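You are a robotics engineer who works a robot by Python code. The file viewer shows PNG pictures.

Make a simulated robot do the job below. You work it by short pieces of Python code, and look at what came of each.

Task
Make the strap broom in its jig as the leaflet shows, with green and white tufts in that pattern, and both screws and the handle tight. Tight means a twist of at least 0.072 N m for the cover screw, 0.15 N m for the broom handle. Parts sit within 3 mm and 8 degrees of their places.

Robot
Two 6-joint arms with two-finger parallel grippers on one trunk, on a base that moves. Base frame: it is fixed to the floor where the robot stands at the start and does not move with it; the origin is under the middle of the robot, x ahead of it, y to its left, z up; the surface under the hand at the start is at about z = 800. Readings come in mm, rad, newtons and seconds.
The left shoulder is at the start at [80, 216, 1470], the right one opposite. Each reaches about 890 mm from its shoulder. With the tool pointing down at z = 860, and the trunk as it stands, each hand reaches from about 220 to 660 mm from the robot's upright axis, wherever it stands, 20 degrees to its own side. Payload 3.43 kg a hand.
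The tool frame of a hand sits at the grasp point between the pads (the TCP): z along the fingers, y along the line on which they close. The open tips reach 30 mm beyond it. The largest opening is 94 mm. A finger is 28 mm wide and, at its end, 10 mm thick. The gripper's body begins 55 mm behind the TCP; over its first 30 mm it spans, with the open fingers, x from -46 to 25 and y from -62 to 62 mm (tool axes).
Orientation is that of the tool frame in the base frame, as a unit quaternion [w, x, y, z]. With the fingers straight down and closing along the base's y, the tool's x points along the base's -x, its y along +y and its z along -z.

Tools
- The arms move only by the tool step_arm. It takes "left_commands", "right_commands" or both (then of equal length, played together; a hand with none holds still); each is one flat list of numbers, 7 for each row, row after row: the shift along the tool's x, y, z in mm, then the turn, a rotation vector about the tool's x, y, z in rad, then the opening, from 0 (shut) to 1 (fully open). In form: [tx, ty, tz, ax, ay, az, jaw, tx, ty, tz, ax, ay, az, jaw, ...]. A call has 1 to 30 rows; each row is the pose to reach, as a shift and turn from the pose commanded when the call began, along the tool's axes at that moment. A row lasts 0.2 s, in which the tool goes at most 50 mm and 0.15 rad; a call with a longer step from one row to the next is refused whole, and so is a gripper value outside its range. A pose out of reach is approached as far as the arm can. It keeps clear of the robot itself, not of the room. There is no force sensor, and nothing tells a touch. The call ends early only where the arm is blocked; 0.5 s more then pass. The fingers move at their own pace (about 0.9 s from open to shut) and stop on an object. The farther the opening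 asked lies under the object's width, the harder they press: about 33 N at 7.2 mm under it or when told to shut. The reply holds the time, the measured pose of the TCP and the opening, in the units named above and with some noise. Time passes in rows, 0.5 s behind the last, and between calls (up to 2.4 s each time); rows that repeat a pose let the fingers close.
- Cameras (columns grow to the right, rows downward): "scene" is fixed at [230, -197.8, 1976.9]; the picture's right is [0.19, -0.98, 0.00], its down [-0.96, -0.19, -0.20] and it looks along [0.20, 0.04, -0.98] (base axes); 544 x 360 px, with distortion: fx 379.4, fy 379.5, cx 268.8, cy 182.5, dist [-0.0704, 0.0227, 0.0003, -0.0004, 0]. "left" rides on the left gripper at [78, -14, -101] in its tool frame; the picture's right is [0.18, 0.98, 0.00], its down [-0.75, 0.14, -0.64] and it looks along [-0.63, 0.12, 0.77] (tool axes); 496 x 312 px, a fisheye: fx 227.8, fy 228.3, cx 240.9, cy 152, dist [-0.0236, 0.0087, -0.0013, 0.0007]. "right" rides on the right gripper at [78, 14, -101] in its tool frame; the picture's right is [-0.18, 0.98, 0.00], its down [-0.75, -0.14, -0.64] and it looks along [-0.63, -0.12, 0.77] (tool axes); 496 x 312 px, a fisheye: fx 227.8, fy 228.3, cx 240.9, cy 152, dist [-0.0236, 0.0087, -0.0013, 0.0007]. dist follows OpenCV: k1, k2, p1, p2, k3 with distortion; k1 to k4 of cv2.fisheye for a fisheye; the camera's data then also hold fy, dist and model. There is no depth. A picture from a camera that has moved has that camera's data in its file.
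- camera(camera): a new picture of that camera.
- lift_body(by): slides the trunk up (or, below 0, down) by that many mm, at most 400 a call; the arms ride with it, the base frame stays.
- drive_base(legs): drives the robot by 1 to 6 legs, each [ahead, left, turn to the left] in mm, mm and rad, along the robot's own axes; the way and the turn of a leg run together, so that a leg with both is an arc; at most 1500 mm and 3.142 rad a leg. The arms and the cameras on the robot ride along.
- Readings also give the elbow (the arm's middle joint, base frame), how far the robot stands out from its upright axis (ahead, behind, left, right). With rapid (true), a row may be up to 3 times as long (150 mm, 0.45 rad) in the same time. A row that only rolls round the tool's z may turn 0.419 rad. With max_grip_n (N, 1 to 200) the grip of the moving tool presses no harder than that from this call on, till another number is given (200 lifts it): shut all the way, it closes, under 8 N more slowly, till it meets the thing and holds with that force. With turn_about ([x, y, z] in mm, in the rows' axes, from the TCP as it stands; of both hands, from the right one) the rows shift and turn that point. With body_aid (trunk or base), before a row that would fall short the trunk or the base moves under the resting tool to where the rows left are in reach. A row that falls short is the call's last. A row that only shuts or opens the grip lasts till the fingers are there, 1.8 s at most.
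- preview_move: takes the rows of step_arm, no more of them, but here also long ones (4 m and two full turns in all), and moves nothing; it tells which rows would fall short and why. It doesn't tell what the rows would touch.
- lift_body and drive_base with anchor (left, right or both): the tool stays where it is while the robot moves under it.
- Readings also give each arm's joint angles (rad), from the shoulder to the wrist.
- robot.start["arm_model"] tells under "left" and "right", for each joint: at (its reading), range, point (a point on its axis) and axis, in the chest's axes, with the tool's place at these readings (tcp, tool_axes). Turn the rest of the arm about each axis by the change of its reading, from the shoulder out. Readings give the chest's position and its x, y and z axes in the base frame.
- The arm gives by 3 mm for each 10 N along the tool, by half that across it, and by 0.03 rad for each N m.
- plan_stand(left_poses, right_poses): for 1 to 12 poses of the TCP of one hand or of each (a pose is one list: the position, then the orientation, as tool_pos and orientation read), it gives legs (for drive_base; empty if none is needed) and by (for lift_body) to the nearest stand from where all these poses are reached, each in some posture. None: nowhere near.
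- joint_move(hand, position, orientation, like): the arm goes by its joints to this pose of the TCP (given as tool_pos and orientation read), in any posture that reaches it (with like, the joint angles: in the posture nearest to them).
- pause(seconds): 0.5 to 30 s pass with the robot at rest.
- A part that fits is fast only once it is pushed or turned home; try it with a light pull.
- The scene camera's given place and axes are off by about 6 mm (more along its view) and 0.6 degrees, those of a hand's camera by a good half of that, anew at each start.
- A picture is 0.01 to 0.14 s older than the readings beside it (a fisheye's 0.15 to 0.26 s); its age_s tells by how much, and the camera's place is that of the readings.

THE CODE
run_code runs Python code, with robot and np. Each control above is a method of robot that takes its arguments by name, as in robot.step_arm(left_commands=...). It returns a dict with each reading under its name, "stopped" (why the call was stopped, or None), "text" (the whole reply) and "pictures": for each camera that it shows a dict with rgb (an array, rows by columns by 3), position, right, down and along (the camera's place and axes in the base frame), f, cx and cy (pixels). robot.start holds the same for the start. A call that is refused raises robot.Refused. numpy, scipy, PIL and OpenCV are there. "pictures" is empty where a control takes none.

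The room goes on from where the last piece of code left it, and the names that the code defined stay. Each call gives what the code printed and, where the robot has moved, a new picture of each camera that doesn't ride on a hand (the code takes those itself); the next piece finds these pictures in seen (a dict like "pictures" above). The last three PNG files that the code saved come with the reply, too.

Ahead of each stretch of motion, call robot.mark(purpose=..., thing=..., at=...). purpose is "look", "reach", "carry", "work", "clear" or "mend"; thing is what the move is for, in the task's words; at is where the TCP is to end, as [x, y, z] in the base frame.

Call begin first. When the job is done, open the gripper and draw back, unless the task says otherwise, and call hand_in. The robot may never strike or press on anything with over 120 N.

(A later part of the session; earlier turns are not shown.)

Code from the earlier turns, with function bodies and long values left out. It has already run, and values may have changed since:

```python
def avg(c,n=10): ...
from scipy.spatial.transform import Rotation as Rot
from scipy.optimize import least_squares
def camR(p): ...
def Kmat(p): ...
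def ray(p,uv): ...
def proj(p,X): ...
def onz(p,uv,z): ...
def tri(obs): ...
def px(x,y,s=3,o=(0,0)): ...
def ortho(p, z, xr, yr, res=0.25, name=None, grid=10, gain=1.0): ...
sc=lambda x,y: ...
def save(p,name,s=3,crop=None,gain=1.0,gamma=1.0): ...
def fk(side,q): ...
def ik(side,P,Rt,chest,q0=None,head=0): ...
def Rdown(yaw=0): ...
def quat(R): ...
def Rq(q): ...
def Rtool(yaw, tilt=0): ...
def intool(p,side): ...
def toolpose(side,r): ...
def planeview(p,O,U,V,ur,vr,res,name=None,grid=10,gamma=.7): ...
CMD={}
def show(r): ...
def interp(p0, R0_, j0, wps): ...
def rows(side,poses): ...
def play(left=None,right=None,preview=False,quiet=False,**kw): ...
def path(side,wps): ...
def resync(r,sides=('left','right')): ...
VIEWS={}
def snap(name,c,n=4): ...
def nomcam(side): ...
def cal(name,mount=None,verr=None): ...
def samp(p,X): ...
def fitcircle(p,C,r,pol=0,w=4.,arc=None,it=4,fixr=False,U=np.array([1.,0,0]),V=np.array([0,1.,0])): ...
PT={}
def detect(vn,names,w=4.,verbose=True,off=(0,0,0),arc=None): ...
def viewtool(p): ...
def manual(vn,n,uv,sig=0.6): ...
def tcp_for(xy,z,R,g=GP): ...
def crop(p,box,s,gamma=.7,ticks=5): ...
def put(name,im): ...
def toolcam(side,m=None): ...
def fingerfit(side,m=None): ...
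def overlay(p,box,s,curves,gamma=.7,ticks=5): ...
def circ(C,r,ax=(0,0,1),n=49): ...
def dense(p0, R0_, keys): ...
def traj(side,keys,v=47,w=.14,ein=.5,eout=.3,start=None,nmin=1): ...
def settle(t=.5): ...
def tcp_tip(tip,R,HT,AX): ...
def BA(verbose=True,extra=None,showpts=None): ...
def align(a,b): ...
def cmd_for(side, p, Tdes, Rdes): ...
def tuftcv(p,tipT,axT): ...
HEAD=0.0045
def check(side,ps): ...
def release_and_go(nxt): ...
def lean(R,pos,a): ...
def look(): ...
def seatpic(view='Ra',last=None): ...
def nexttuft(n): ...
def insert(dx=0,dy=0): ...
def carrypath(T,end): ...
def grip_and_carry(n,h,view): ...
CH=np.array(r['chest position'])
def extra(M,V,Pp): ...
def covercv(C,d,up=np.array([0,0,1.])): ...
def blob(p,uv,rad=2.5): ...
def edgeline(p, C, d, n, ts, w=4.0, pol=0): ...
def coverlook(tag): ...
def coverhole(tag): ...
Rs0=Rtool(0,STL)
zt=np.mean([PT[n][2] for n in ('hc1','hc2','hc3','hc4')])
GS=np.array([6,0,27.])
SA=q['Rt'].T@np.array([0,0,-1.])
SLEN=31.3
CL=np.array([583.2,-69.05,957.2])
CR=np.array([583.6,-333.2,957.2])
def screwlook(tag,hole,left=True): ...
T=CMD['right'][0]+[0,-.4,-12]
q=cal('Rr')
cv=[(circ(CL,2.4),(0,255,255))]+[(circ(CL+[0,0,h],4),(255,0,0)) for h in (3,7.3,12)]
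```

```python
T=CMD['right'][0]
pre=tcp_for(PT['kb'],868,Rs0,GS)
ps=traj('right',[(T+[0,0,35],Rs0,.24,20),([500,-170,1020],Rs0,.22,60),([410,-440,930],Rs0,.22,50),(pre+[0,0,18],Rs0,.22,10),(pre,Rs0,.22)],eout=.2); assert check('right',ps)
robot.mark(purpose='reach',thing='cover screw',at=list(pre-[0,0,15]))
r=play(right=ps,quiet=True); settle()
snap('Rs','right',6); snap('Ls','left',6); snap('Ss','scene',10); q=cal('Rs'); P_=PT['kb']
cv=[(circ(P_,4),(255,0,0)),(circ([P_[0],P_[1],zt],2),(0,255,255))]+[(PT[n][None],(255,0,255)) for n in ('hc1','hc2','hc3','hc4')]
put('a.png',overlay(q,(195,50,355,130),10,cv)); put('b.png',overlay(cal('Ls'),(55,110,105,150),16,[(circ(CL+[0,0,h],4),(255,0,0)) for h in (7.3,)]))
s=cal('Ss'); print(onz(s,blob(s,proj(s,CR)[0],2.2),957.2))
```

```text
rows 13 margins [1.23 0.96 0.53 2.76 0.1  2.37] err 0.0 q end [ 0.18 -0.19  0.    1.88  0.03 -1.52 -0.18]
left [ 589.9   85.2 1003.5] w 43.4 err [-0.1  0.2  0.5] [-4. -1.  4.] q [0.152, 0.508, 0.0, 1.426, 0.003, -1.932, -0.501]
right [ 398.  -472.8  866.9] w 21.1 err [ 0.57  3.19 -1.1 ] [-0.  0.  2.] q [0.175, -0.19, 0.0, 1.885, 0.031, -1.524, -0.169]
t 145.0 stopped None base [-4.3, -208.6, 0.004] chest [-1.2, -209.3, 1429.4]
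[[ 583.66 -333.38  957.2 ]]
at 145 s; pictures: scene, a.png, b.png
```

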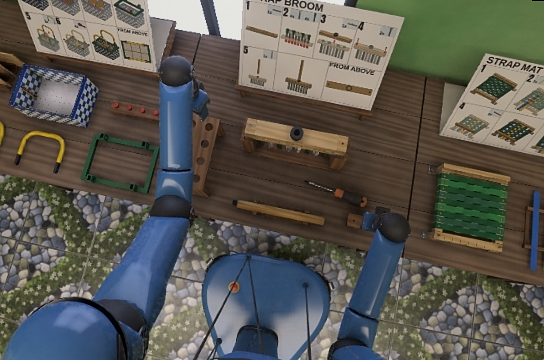

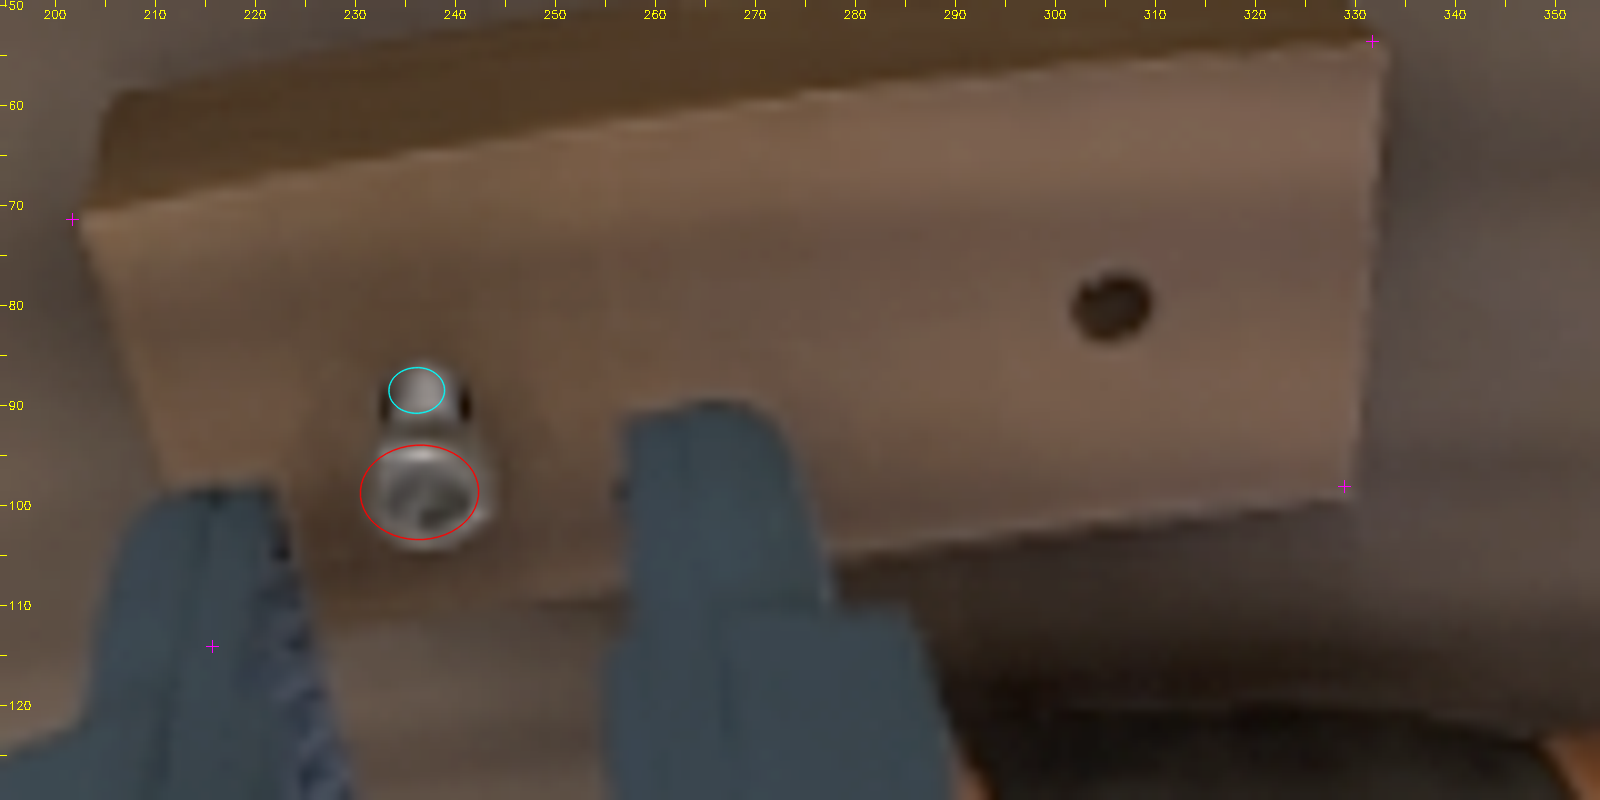

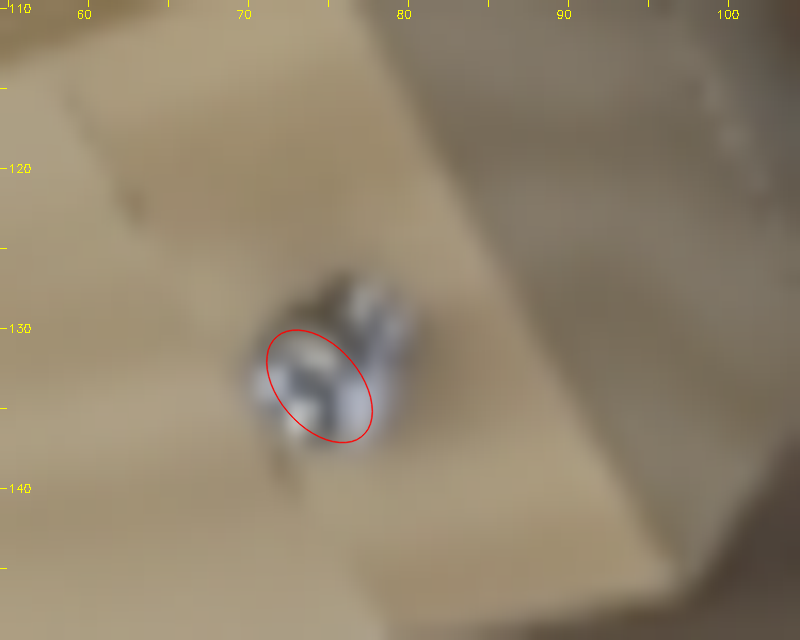

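```python
q=cal('Rs'); K=onz(q,(237.3,99.5),PT['kb'][2]+.3)[0]; print(K)
T=tcp_for(K,853.2,Rs0,GS)-(q['T']-q['cmd'][0])*[.9,.9,.7]
r=play(right=[(T+[0,0,5],Rs0,.2),(T,Rs0,.2)])
assert 851<r['right_tool_pos'][2]<855 and abs(r['right_tool_pos'][1]-K[1])<2
r=play(right=[(T,Rs0,0)]); assert 7<r['right_width']<8.6
snap('Rt','right',6); q=cal('Rt'); put('b.png',crop(q,(222,80,262,122),16))
SH=q['Rt'].T@(PT['kb']-q['T']); SH[1]=0; print(SH)
end=CR+[0,0,5.5]-Rs0@(SH+SA*SLEN)-[-.5,.8,0]; print(end)
up=[(T+[0,0,d],Rs0,0) for d in (6,18,36)]
ps=up+traj('right',[([470,-420,1000],Rs0,0,70),(end+[-25,-10,16],Rs0,0,25),(end,Rs0,0)],start=(up[-1][0],Rs0),ein=.7,eout=.2); assert check('right',ps)
robot.mark(purpose='carry',thing='cover screw',at=list(end-[0,0,26]))
r=play(right=ps,quiet=True); settle(); screwlook('u',CR,False); put('c.png',crop(VIEWS['Ru'],(150,20,400,150),6))
```

```text
[ 396.69 -475.5   827.69]
left [ 589.9   85.2 1003.5] w 43.4 err [-0.1  0.2  0.5] [-4. -1.  4.] q [0.152, 0.508, 0.0, 1.426, 0.003, -1.932, -0.501]
right [ 397.5 -476.6  854.5] w 18.9 err [0.23 1.6  0.38] [0. 2. 0.] q [0.185, -0.187, 0.0, 1.841, 0.033, -1.485, -0.18]
t 146.4 stopped None base [-4.3, -208.6, 0.004] chest [-1.2, -209.3, 1429.4]
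left [ 589.9   85.3 1003.5] w 43.4 err [-0.1  0.3  0.5] [-4. -1.  4.] q [0.152, 0.508, 0.0, 1.426, 0.003, -1.932, -0.501]
right [ 396.4 -476.2  853.7] w 7.9 err [-0.87  2.   -0.42] [0. 2. 0.] q [0.185, -0.19, 0.0, 1.843, 0.033, -1.484, -0.182]
t 147.2 stopped None base [-4.3, -208.6, 0.004] chest [-1.2, -209.2, 1429.4]
[ 4.89  0.   25.78]
[ 584.36 -334.   1020.24]
rows 11 margins [1.68 0.96 0.55 2.83 0.06 2.82] err 0.0 q end [-0.19  0.41  0.    1.62 -0.03 -1.86  0.18]
left [ 590.    85.3 1003.4] w 43.4 err [0.  0.3 0.4] [-4. -1.  4.] q [0.152, 0.508, 0.0, 1.426, 0.003, -1.932, -0.501]
right [ 582.7 -334.  1018.6] w 7.9 err [-1.66  0.   -1.64] [0. 2. 0.] q [-0.187, 0.408, 0.0, 1.627, -0.033, -1.866, 0.18]
t 150.4 stopped None base [-4.3, -208.6, 0.004] chest [-1.1, -209.3, 1429.4]
tip model [ 582.87 -333.96  960.88] [    0.57     0.74 -1000.  ]
at 150 s; pictures: scene, b.png, a.png, c.png
```

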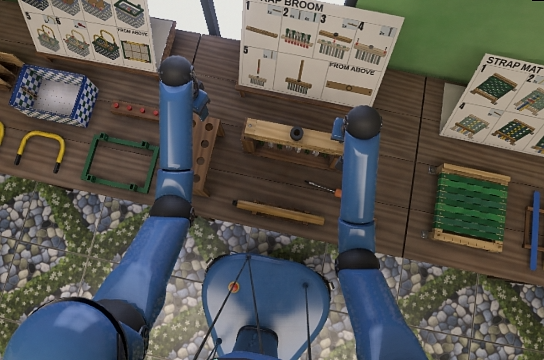

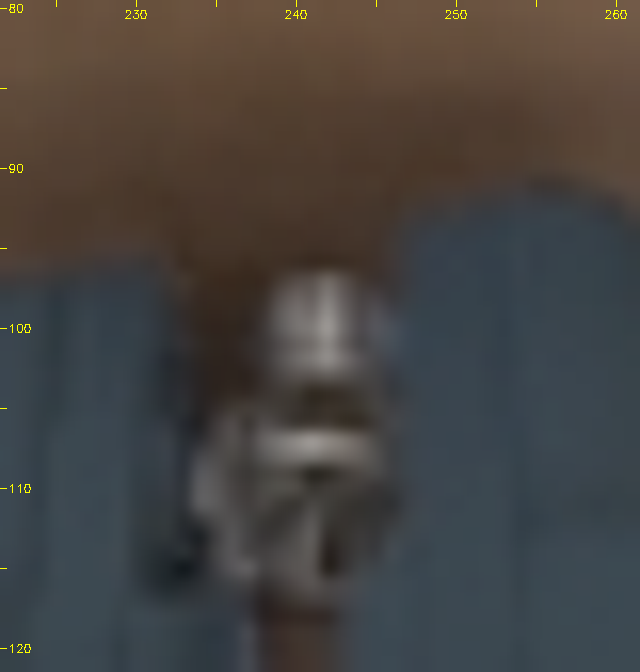

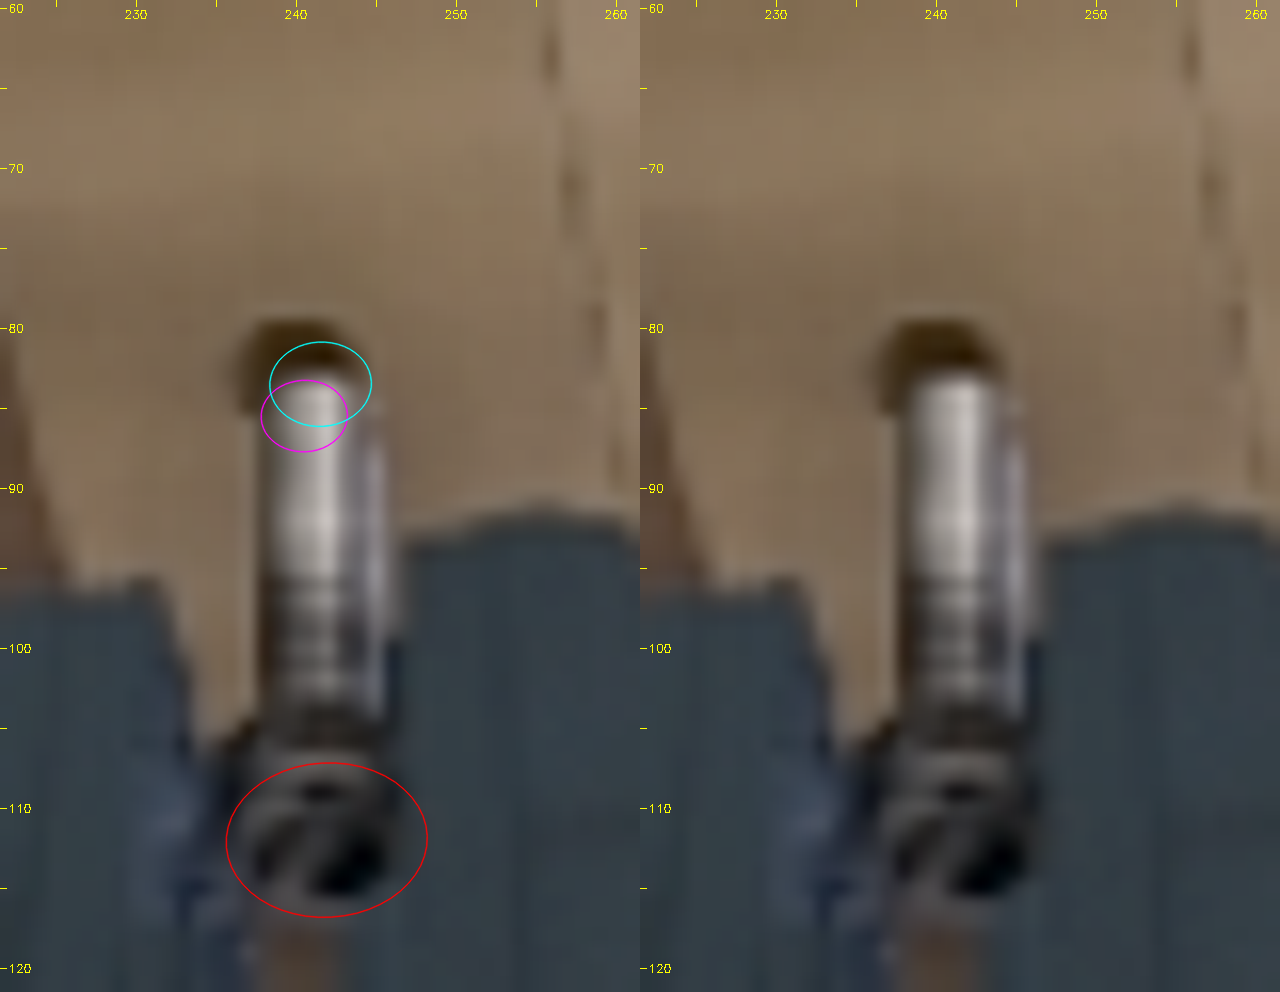

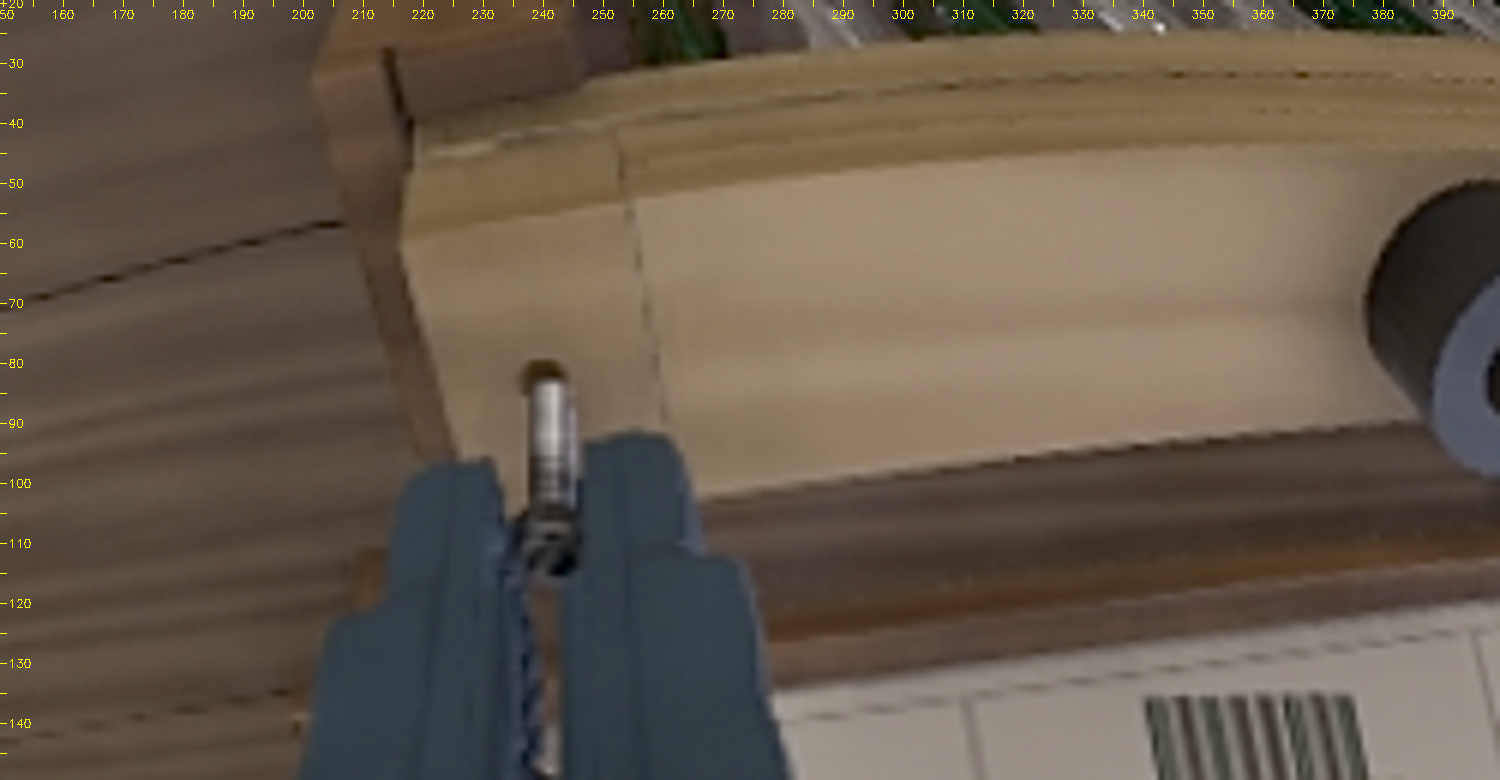

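```python
cmid=(CL+CR)/2; cd=(CL-CR)/np.linalg.norm(CL-CR); cn_=np.cross([0,0,1.],cd)  # cn_ points to the robot
def gauge(v,ts):
    q=cal(v); a=edgeline(q,cmid+23.3*cn_,cd,cn_,ts,w=3.5,pol=-1); b=edgeline(q,cmid-23.3*cn_,cd,cn_,ts,w=3.5,pol=1)
    w=46.6+np.nanmedian(a)-np.nanmedian(b); hcam=q['position'][2]-957.2
    H=q['T']+q['Rt']@(SH+SA*SLEN)
    print(v,'front',a,'back',b,'width %.2f'%w,'cam h read %.1f true %.1f'%(hcam,hcam*46.6/w))
    return hcam*46.6/w
for v in ('Rl','Rm','Ro','Rp','Rq'): gauge(v,[100,90,80,70,60,50])
gauge('Ru',[-100,-90,-80,-70,-60,-50])
```

```text
Rl front [-0.5 -0.6 -0.6 -0.8 -1.  -0.7] back [-0.2  0.1  0.  -0.2 -0.1 -0.1] width 46.05 cam h read 148.6 true 150.4
Rm front [-0.8 -0.9 -1.  -1.1 -1.2 -1.3] back [-0.2  0.  -0.2 -0.3  0.  -0.2] width 45.75 cam h read 145.1 true 147.8
Ro front [-1.2 -1.  -1.  -1.  -1.1 -1.1] back [-0.3 -0.4 -0.2 -0.3 -0.4 -0.2] width 45.85 cam h read 144.0 true 146.4
Rp front [-0.2 -0.3 -0.3 -0.3 -0.4 -0.5] back [ 0.3  0.  -0.1  0.1  0.1 -0.1] width 46.25 cam h read 141.6 true 142.7
Rq front [ 0.1  0.2  0.1 -0.2 -0.2 -0.2] back [1.  0.9 0.8 1.  0.8 0.6] width 45.70 cam h read 135.1 true 137.7
Ru front [0.5 0.6 0.5 0.5 0.5 0.7] back [1.6 1.5 1.3 1.5 1.4 1.5] width 45.60 cam h read 147.1 true 150.4
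at 150 s; pictures: none, as the robot has not moved
```

```python
T=CMD['right'][0]+[0,-1.0,-3.0]
r=play(right=[(T,Rs0,0)],quiet=True); settle(); screwlook('v',CR,False)
```

```text
left [ 590.    85.3 1003.5] w 43.4 err [0.  0.3 0.5] [-4. -1.  4.] q [0.152, 0.508, 0.0, 1.426, 0.003, -1.932, -0.501]
right [ 584.7 -334.9 1017.7] w 7.9 err [0.34 0.1  0.46] [0. 2. 0.] q [-0.185, 0.407, 0.0, 1.623, -0.031, -1.861, 0.176]
t 151.3 stopped None base [-4.3, -208.6, 0.004] chest [-1.2, -209.2, 1429.4]
tip model [ 584.63 -335.    959.99] [    1.       0.03 -1000.  ]
at 151 s; pictures: scene, a.png
```

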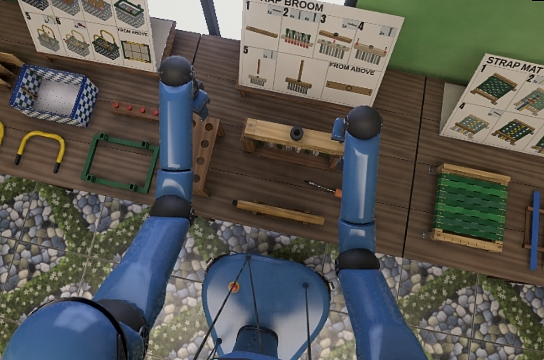

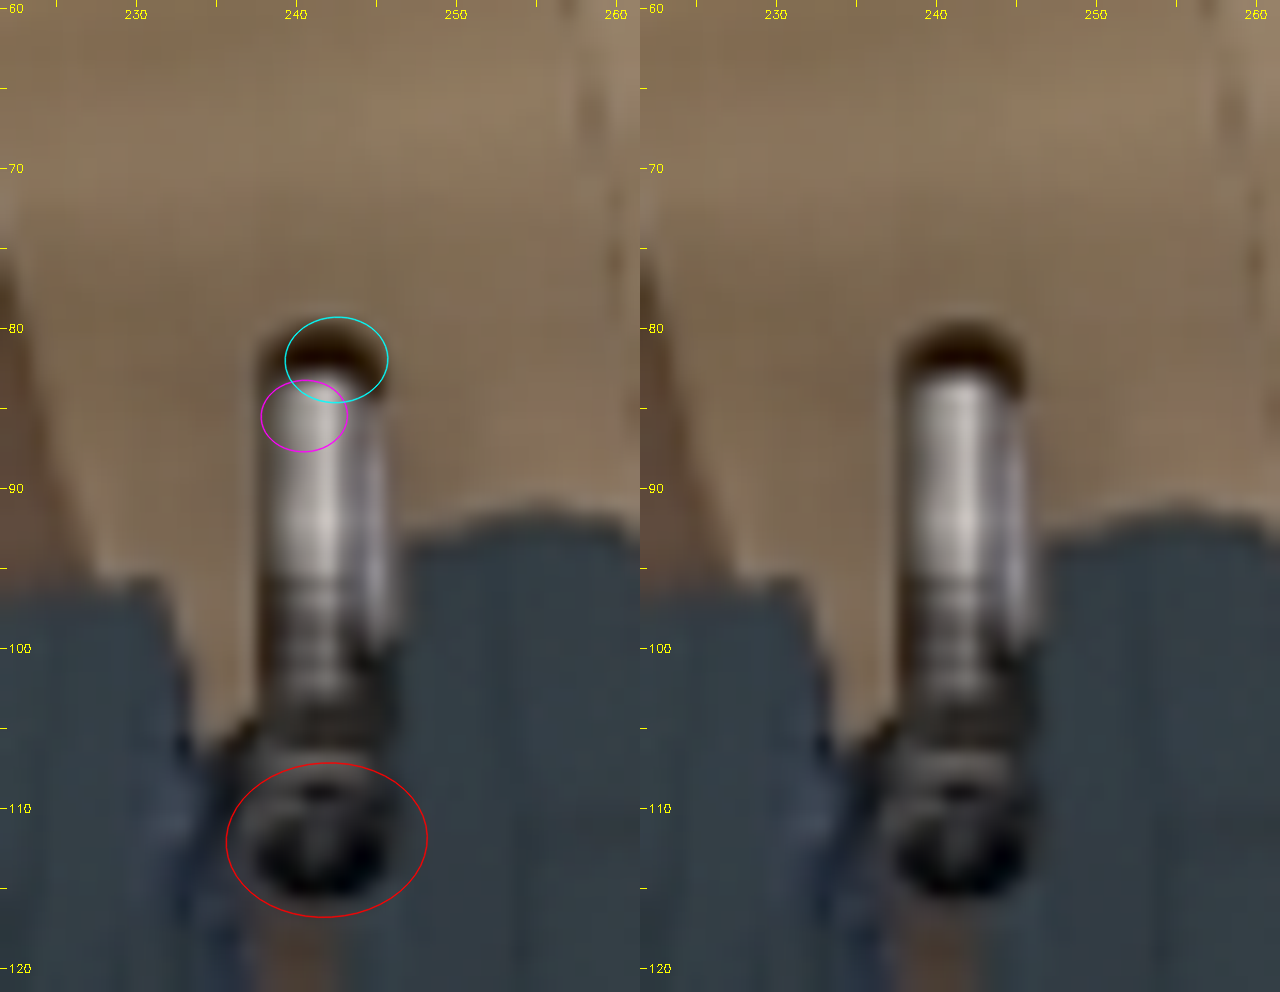

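```python
SOCK=np.array([cmid[0],cmid[1],977.4])
def relfit(v,holeuv,hole,tipuv,tipT):
    q=cal(v); f=fitcircle(q,SOCK,17.8,0,3); g=fitcircle(q,f[0],9.3,1,2); su=proj(q,(f[0]+g[0])/2)[0]
    def mk(x):
        p=dict(q); R=Rot.from_rotvec(x[3:]).as_matrix()@camR(q); p['position']=q['position']+x[:3]; p['right'],p['down'],p['along']=R.T; return p
    s=least_squares(lambda x:np.r_[(proj(mk(x),[hole,SOCK])-[holeuv,su]).ravel()/.2,x[:3]/1.2,x[3:]/.0015],np.zeros(6),x_scale=[1,1,1,.002,.002,.002])
    p=mk(s.x); rng=np.linalg.norm(tipT-toolcam('right')['position']); tip=p['position']+ray(p,tipuv)[0]*rng
    print(v,'sock',f[0],'%.2f'%f[1],'corr',s.x[:3],'tip-hole',tip-hole)
t1=np.array([5.93,0,25.2])+SA*SLEN; t2=SH+SA*SLEN
relfit('Rl',(242.2,82.5),CL,(240,84.2),t1); relfit('Rm',(238.9,81.0),CL,(240,84.2),t1); relfit('Ro',(239.2,82.8),CL,(240,84.2),t1); relfit('Rp',(239.8,85),CL,(240,84.2),t1)
relfit('Ru',(240,82.3),CR,(241.4,85.4),t2); relfit('Rv',(241.6,82.7),CR,(241.4,85.4),t2)
```

```text
Rl sock [ 583.88 -201.42  977.4 ] 17.85 corr [-0.32  0.5   0.25] tip-hole [-2.46 -1.45  5.62]
Rm sock [ 584.06 -200.21  977.4 ] 17.77 corr [-0.9   0.29  1.11] tip-hole [0.92 0.51 3.  ]
Ro sock [ 584.17 -201.14  977.4 ] 17.75 corr [-0.68  0.54  0.59] tip-hole [0.32 0.44 1.36]
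Rp sock [ 583.89 -202.98  977.4 ] 18.02 corr [0.13 1.61 0.06] tip-hole [ 0.09  0.11 -1.5 ]
Ru sock [ 582.11 -202.68  977.4 ] 17.94 corr [0.88 0.93 0.56] tip-hole [0.24 0.87 4.24]
Rv sock [ 583.87 -201.96  977.4 ] 17.99 corr [-0.42  0.74 -0.04] tip-hole [ 0.65 -0.36  2.71]
at 151 s; pictures: none, as the robot has not moved
```

```python
T=CMD['right'][0]+[-.6,.2,-2.4]
r=play(right=[(T,Rs0,0)],quiet=True); settle(); screwlook('w',CR,False)
```

```text
left [ 590.    85.3 1003.5] w 43.4 err [0.  0.3 0.5] [-4. -1.  4.] q [0.152, 0.508, 0.0, 1.426, 0.003, -1.932, -0.501]
right [ 583.5 -333.7 1013.4] w 7.9 err [-0.26  1.1  -1.44] [0. 2. 0.] q [-0.185, 0.403, 0.0, 1.62, -0.031, -1.852, 0.178]
t 152.5 stopped None base [-4.3, -208.6, 0.004] chest [-1.2, -209.2, 1429.4]
tip model [ 583.41 -333.9   955.93] [    0.78     1.25 -1000.  ]
at 152 s; pictures: scene, a.png
```

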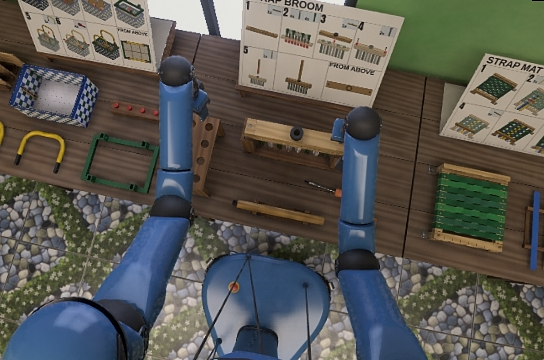

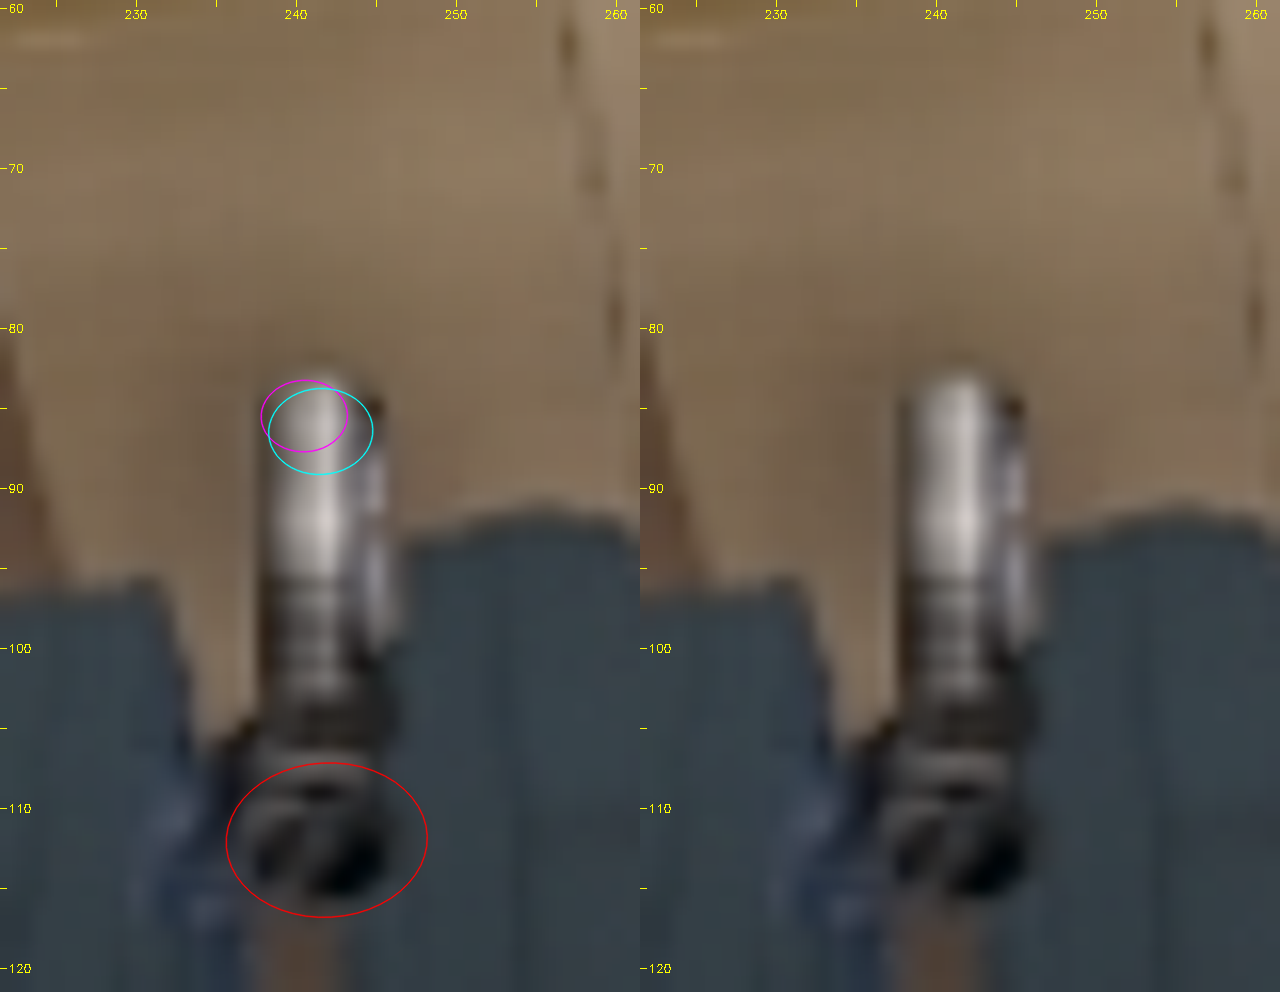

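```python
T=CMD['right'][0]+[0,0,-5]
r=play(right=[(T+[0,0,3],Rs0,0),(T,Rs0,0)])
assert r['right_tool_pos'][2]-T[2]<1.2
T=T+[-.7,.3,-13.5]
r=play(right=[(T+[.5,0,8],Rs0,0),(T+[0,0,2.5],Rs0,0),(T,Rs0,0)])
snap('Rx','right',6); put('a.png',crop(VIEWS['Rx'],(190,40,300,130),12))
```

```text
left [ 590.    85.3 1003.4] w 43.4 err [0.  0.3 0.4] [-4. -1.  4.] q [0.152, 0.508, 0.0, 1.426, 0.003, -1.932, -0.501]
right [ 583.8 -333.7 1008.5] w 7.9 err [ 0.04  1.1  -1.34] [0. 4. 0.] q [-0.187, 0.398, 0.0, 1.611, -0.031, -1.838, 0.18]
t 153.3 stopped None base [-4.3, -208.6, 0.004] chest [-1.1, -209.2, 1429.4]
left [ 590.    85.3 1003.4] w 43.4 err [0.  0.3 0.4] [-4. -1.  4.] q [0.152, 0.508, 0.0, 1.426, 0.003, -1.932, -0.501]
right [ 581.8 -332.9  995.2] w 7.9 err [-1.26  1.6  -1.14] [0. 2. 0.] q [-0.188, 0.386, 0.0, 1.587, -0.031, -1.803, 0.182]
t 154.2 stopped None base [-4.3, -208.6, 0.004] chest [-1.1, -209.2, 1429.4]
at 154 s; pictures: scene, a.png
```

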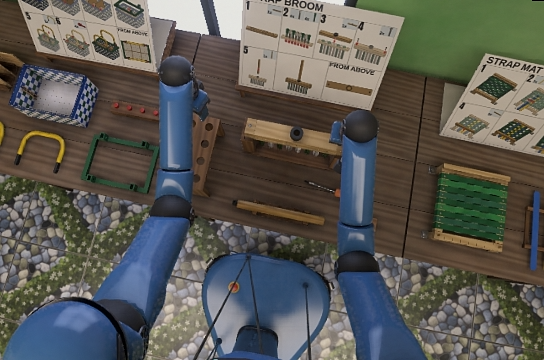

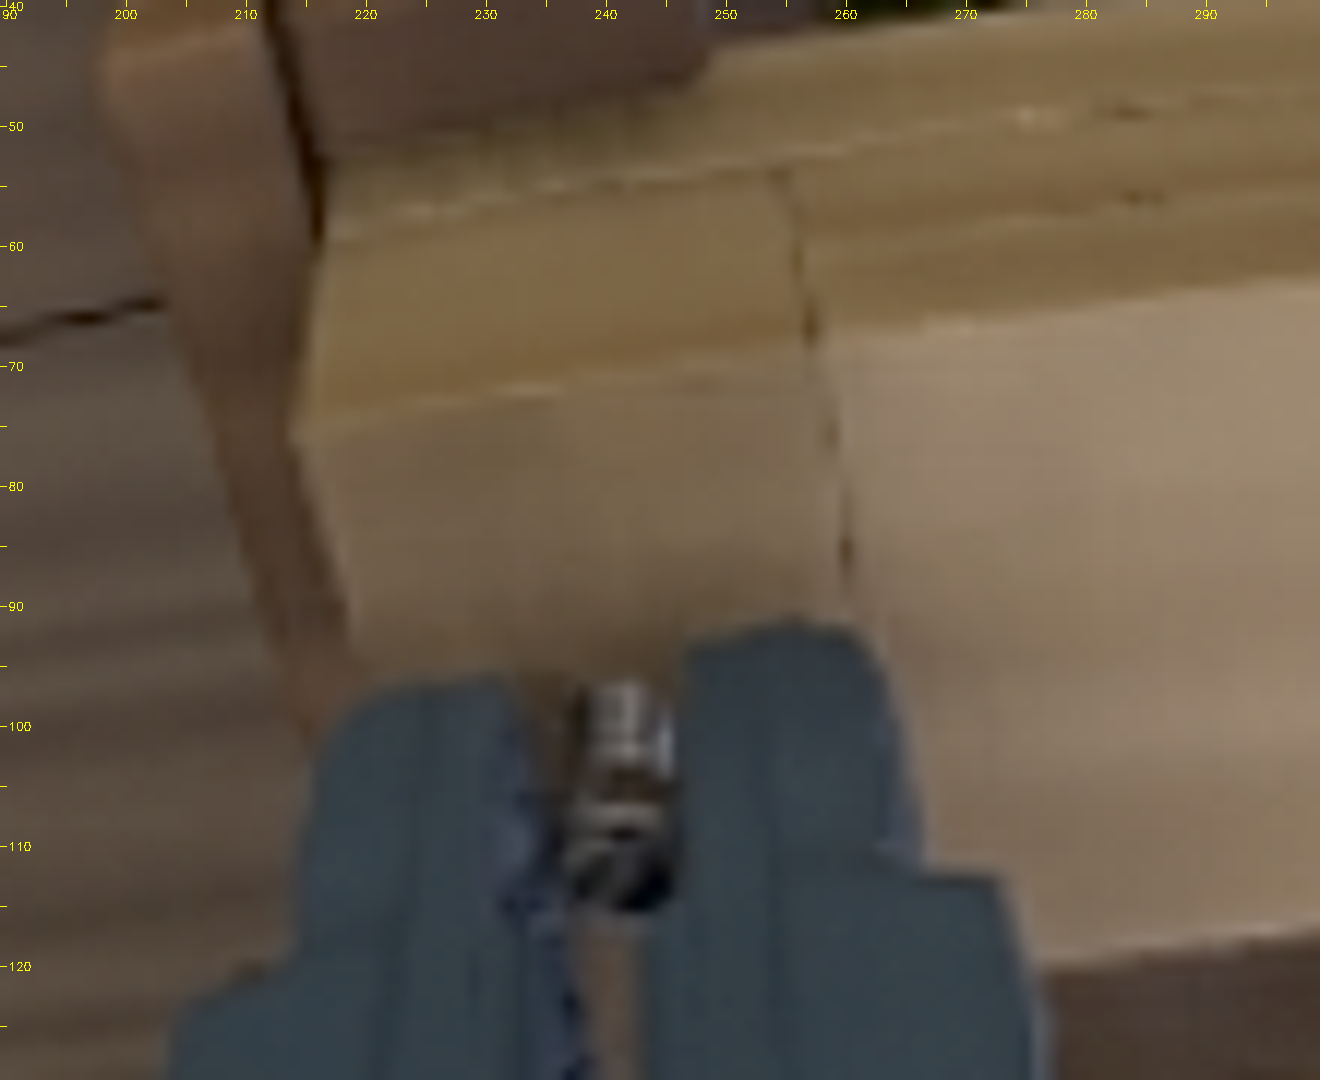

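```python
T=CMD['right'][0]
robot.mark(purpose='clear',thing='cover screw',at=list(T+[0,0,30]))
r=play(right=[(T,Rs0,.3)],quiet=True)
snap('Ry','right',8); q=cal('Ry')
cv=[(circ(CR+[0,0,h],4),(255,0,0)) for h in (7.3,)]
put('a.png',np.hstack([overlay(q,(225,88,258,122),20,cv),crop(q,(225,88,258,122),20)]))
V={k:cal(k) for k in ('R0','R6','L6','S2')}
print('collar front',tri([(V['R0'],(222.5,77.3)),(V['R6'],(357,55.2)),(V['L6'],(179.3,26.5)),(V['S2'],(333.8,191.2))]))
print('collar back',tri([(V['R0'],(204.3,78.8)),(V['R6'],(343.5,53.4)),(V['L6'],(176.5,37.5)),(V['S2'],(342,193.8))]))
print('cap line',tri([(V['R0'],(161,82.8)),(V['R6'],(305.5,50)),(V['L6'],(169.5,66.5)),(V['S2'],(361,201))]))
print(PT['dt'],PT['dh'])
ortho(V['R0'],810,(430,510),(-470,-240),0.16,'b.png',10,1.4)
ortho(V['S2'],826,(350,400),(-360,-40),0.22,'c.png',10,1.3)
```

```text
collar front (array([ 474.36, -353.96,  811.77]), array([1.07, 0.31, 1.  , 0.71]))
collar back (array([ 470.79, -378.27,  811.5 ]), array([0.99, 0.39, 0.47, 0.11]))
cap line (array([ 460.01, -439.57,  813.98]), array([0.52, 0.61, 0.73, 0.08]))
[ 490.79 -254.21  803.52] [ 457.73 -440.99  827.8 ]
at 155 s; pictures: scene, a.png, b.png, c.png
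```

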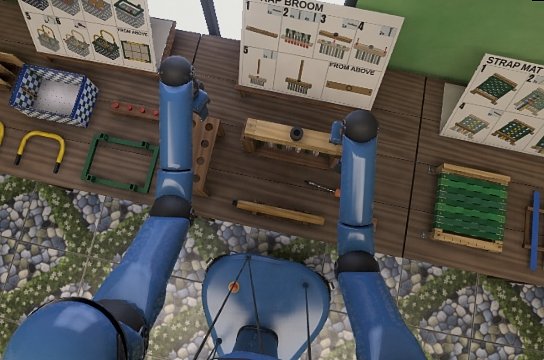

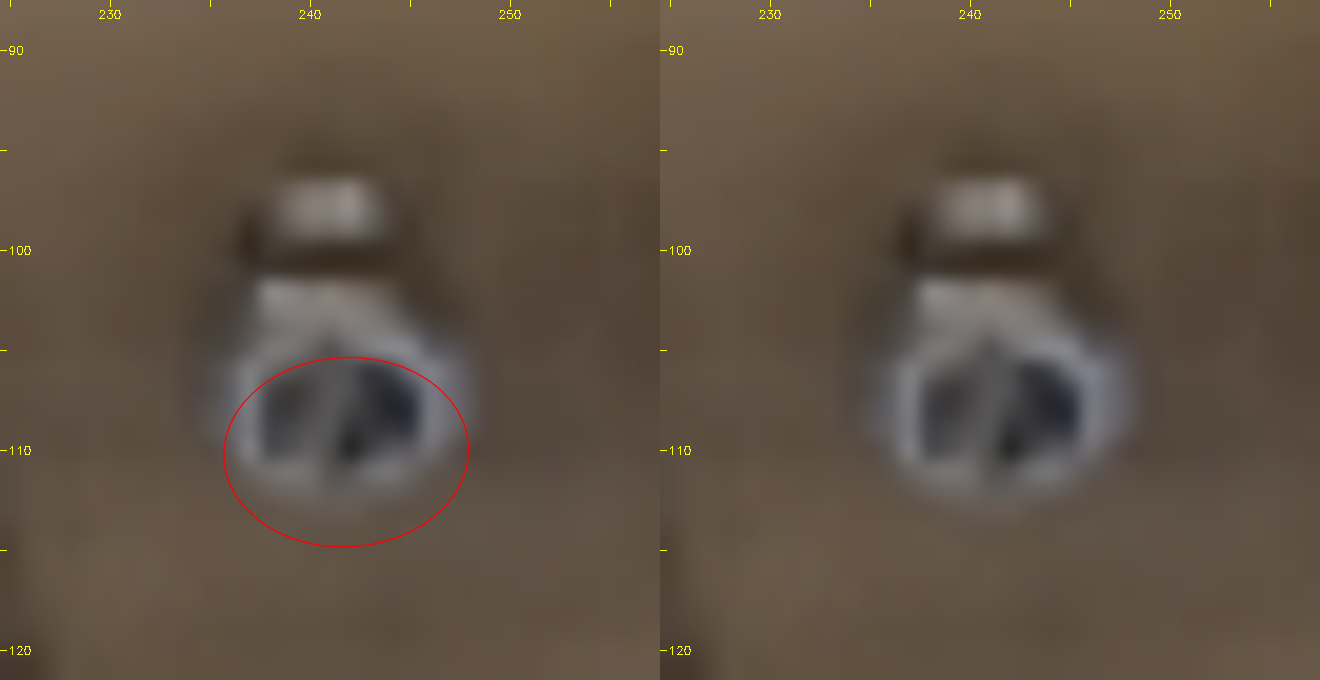

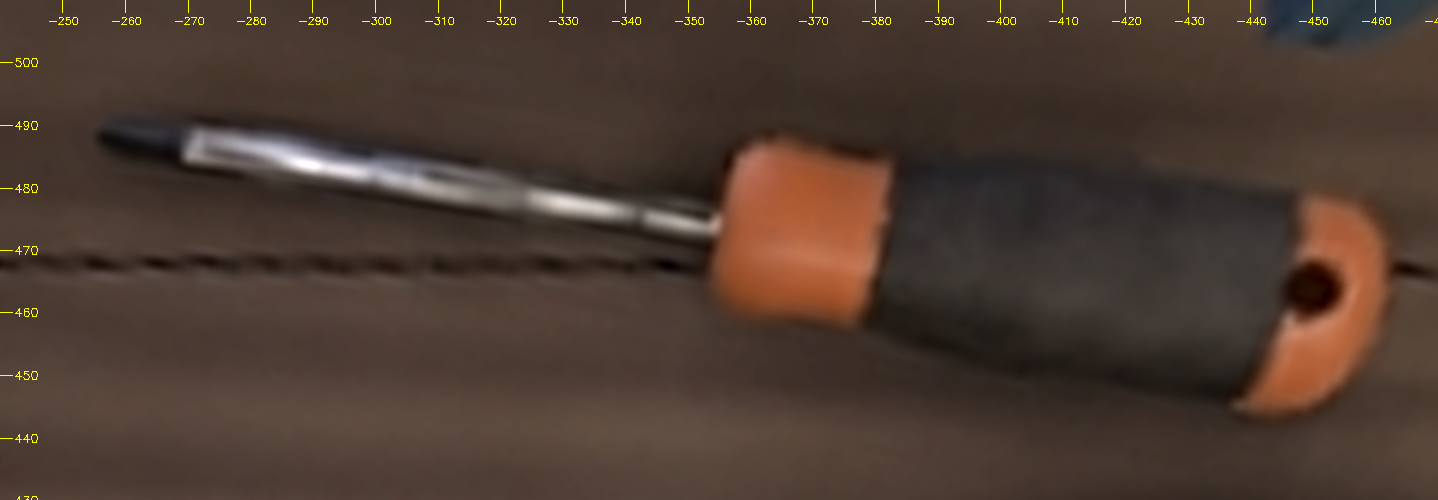

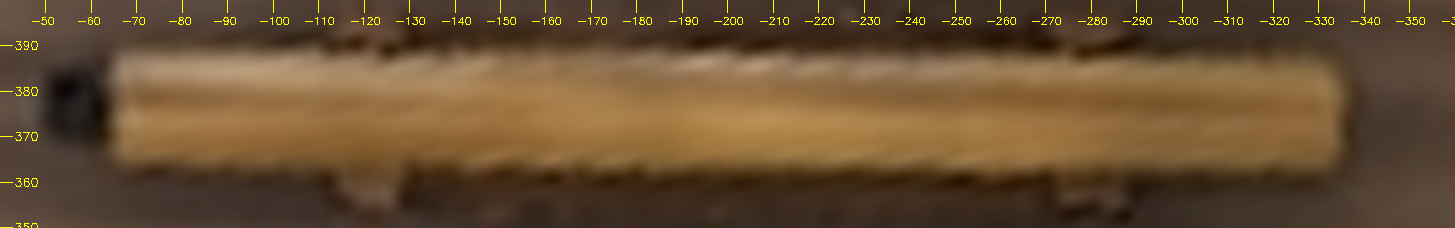

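```python
DT=np.array([490.8,-254.2,804.5]); DC=np.array([472.4,-366.0,810.5]); DD=(DT-DC)/np.linalg.norm(DT-DC); DLEN=205.; DB=DT-DD*DLEN; print(DB,np.linalg.norm(DC-DB))
dyaw=np.arctan2(DD[1],DD[0])-np.pi; Rk=Rdown(dyaw); GD=np.array([2.,0,0])
Tk=DC-Rk@GD; Tk[2]=829.5
def frame(z,x):
    z=np.array(z,float)/np.linalg.norm(z); x=np.array(x,float); x=x-z*(x@z); x/=np.linalg.norm(x); return np.array([x,np.cross(z,x),z]).T
Rh=Rtool(np.pi/2,np.radians(45)); dT=Rk.T@DD; cT=Rk.T@(DC-Tk)
for X in (440,460,480):
  for Z in (950,980):
    Cw=np.array([X,-275,Z]); Th=Cw-Rh@cT; dw=Rh@dT; Rl=frame(dw,[-1,0,0]); Tl=Cw-dw*(91-35)
    print(X,Z,ik('right',Th,Rh,CH,[0,0,0,1.7,.8,-1.5,-1.5],HEAD),ik('left',Tl,Rl,CH,[-.2,0,0,1.7,.8,-1.5,0],HEAD),ik('left',Tl-dw*85,Rl,CH,[-.2,0,0,1.7,.8,-1.5,0],HEAD)[2])
T=CMD['right'][0]
ps=traj('right',[(T+[0,0,32],Rs0,.3,20),([490,-362,985],Rtool(dyaw*.6,0.05),.6,50),(Tk+[0,0,70],Rk,.6,15),(Tk+[0,0,42],Rk,.6)],eout=.2); assert check('right',ps)
print(np.array([p for p,R,j in ps]).round())
robot.mark(purpose='reach',thing='screwdriver',at=list(Tk))
r=play(right=ps,quiet=True); settle()
snap('Rz','right',6); q=cal('Rz')
def drivercv(B,d):
    return [(np.array([B+d*s for s in np.linspace(0,DLEN,30)]),(0,255,255)),(circ(B+d*15,16.5,d),(255,0,0)),(circ(B+d*78,13.5,d),(255,0,0)),(circ(B+d*100,14.3,d),(255,0,0)),(circ(B+d*188,3,d),(255,0,255)),((B+d*DLEN)[None],(255,0,255))]
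put('a.png',overlay(q,(140,0,360,200),6,drivercv(DB,DD)))
```

```text
[ 457.56 -456.2   815.34] 91.53723077590604
440 950 (array([ 0.02,  0.02,  0.  ,  1.79,  0.8 , -1.75, -1.41]), np.float64(1.0018768991282287e-13), array([1.84, 1.17, 0.78, 2.06, 0.25, 1.59])) (array([-0.29,  0.08,  0.  ,  1.82,  0.7 , -1.64,  0.43]), np.float64(1.6275783256842976e-13), array([1.58, 1.24, 0.74, 2.16, 0.37, 2.57])) [1.73 1.26 0.56 2.09 0.13 2.53]
440 980 (array([ 0.02,  0.03,  0.  ,  1.87,  0.82, -1.82, -1.34]), np.float64(6.514386471118876e-12), array([1.84, 1.19, 0.7 , 2.05, 0.19, 1.66])) (array([-0.29,  0.11,  0.  ,  1.9 ,  0.7 , -1.71,  0.49]), np.float64(1.5875729730517913e-13), array([1.58, 1.26, 0.67, 2.16, 0.3 , 2.51])) [1.73 1.3  0.51 2.07 0.06 2.46]
460 950 (array([ 0.02,  0.08,  0.  ,  1.73,  0.8 , -1.75, -1.42]), np.float64(6.787227705768072e-14), array([1.84, 1.23, 0.84, 2.06, 0.26, 1.58])) (array([-0.28,  0.14,  0.  ,  1.76,  0.7 , -1.64,  0.42]), np.float64(2.5416452589933094e-11), array([1.59, 1.29, 0.8 , 2.16, 0.37, 2.59])) [1.73 1.31 0.63 2.09 0.13 2.55]
460 980 (array([ 0.02,  0.09,  0.  ,  1.81,  0.81, -1.81, -1.35]), np.float64(2.3039881249637804e-12), array([1.84, 1.24, 0.76, 2.05, 0.2 , 1.65])) (array([-0.28,  0.16,  0.  ,  1.83,  0.71, -1.71,  0.47]), np.float64(1.0653939261026349e-13), array([1.59, 1.31, 0.73, 2.15, 0.3 , 2.53])) [1.73 1.35 0.57 2.07 0.07 2.48]
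480 950 (array([ 0.02,  0.13,  0.  ,  1.66,  0.8 , -1.74, -1.43]), np.float64(3.1213055530267673e-13), array([1.85, 1.28, 0.91, 2.06, 0.27, 1.58])) (array([-0.26,  0.19,  0.  ,  1.69,  0.7 , -1.63,  0.4 ]), np.float64(2.9061655076124294e-11), array([1.6 , 1.34, 0.87, 2.16, 0.37, 2.61])) [1.74 1.36 0.7  2.1  0.14 2.56]
480 980 (array([ 0.02,  0.14,  0.  ,  1.74,  0.81, -1.8 , -1.36]), np.float64(2.1075578614300564e-12), array([1.85, 1.29, 0.83, 2.05, 0.21, 1.64])) (array([-0.26,  0.21,  0.  ,  1.76,  0.71, -1.7 ,  0.45]), np.float64(4.224890529442837e-13), array([1.6 , 1.36, 0.8 , 2.15, 0.3 , 2.55])) [1.74 1.4  0.64 2.07 0.08 2.5 ]
rows 15 margins [1.68 1.27 0.79 2.8  0.03 1.12] err 0.0 q end [-0.14  0.11  0.    1.57 -0.   -1.69  1.88]
[[ 582. -335. 1019.]
 [ 570. -338. 1022.]
 [ 557. -342. 1016.]
 [ 545. -346. 1011.]
 [ 533. -349. 1005.]
 [ 521. -353.  998.]
 [ 510. -356.  991.]
 [ 501. -359.  982.]
 [ 492. -361.  971.]
 [ 486. -364.  958.]
 [ 481. -365.  942.]
 [ 477. -366.  925.]
 [ 474. -367.  907.]
 [ 472. -368.  881.]
 [ 472. -368.  872.]]
left [ 589.9   85.3 1003.5] w 43.4 err [-0.1  0.3  0.5] [-4. -1.  4.] q [0.152, 0.508, 0.0, 1.426, 0.003, -1.932, -0.501]
right [ 471.1 -367.9  871. ] w 55.9 err [-0.98  0.07 -0.5 ] [2. 1. 3.] q [-0.14, 0.11, 0.0, 1.581, 0.002, -1.693, 1.874]
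t 159.1 stopped None base [-4.3, -208.6, 0.004] chest [-1.3, -209.2, 1429.4]
at 159 s; pictures: scene, a.png
```

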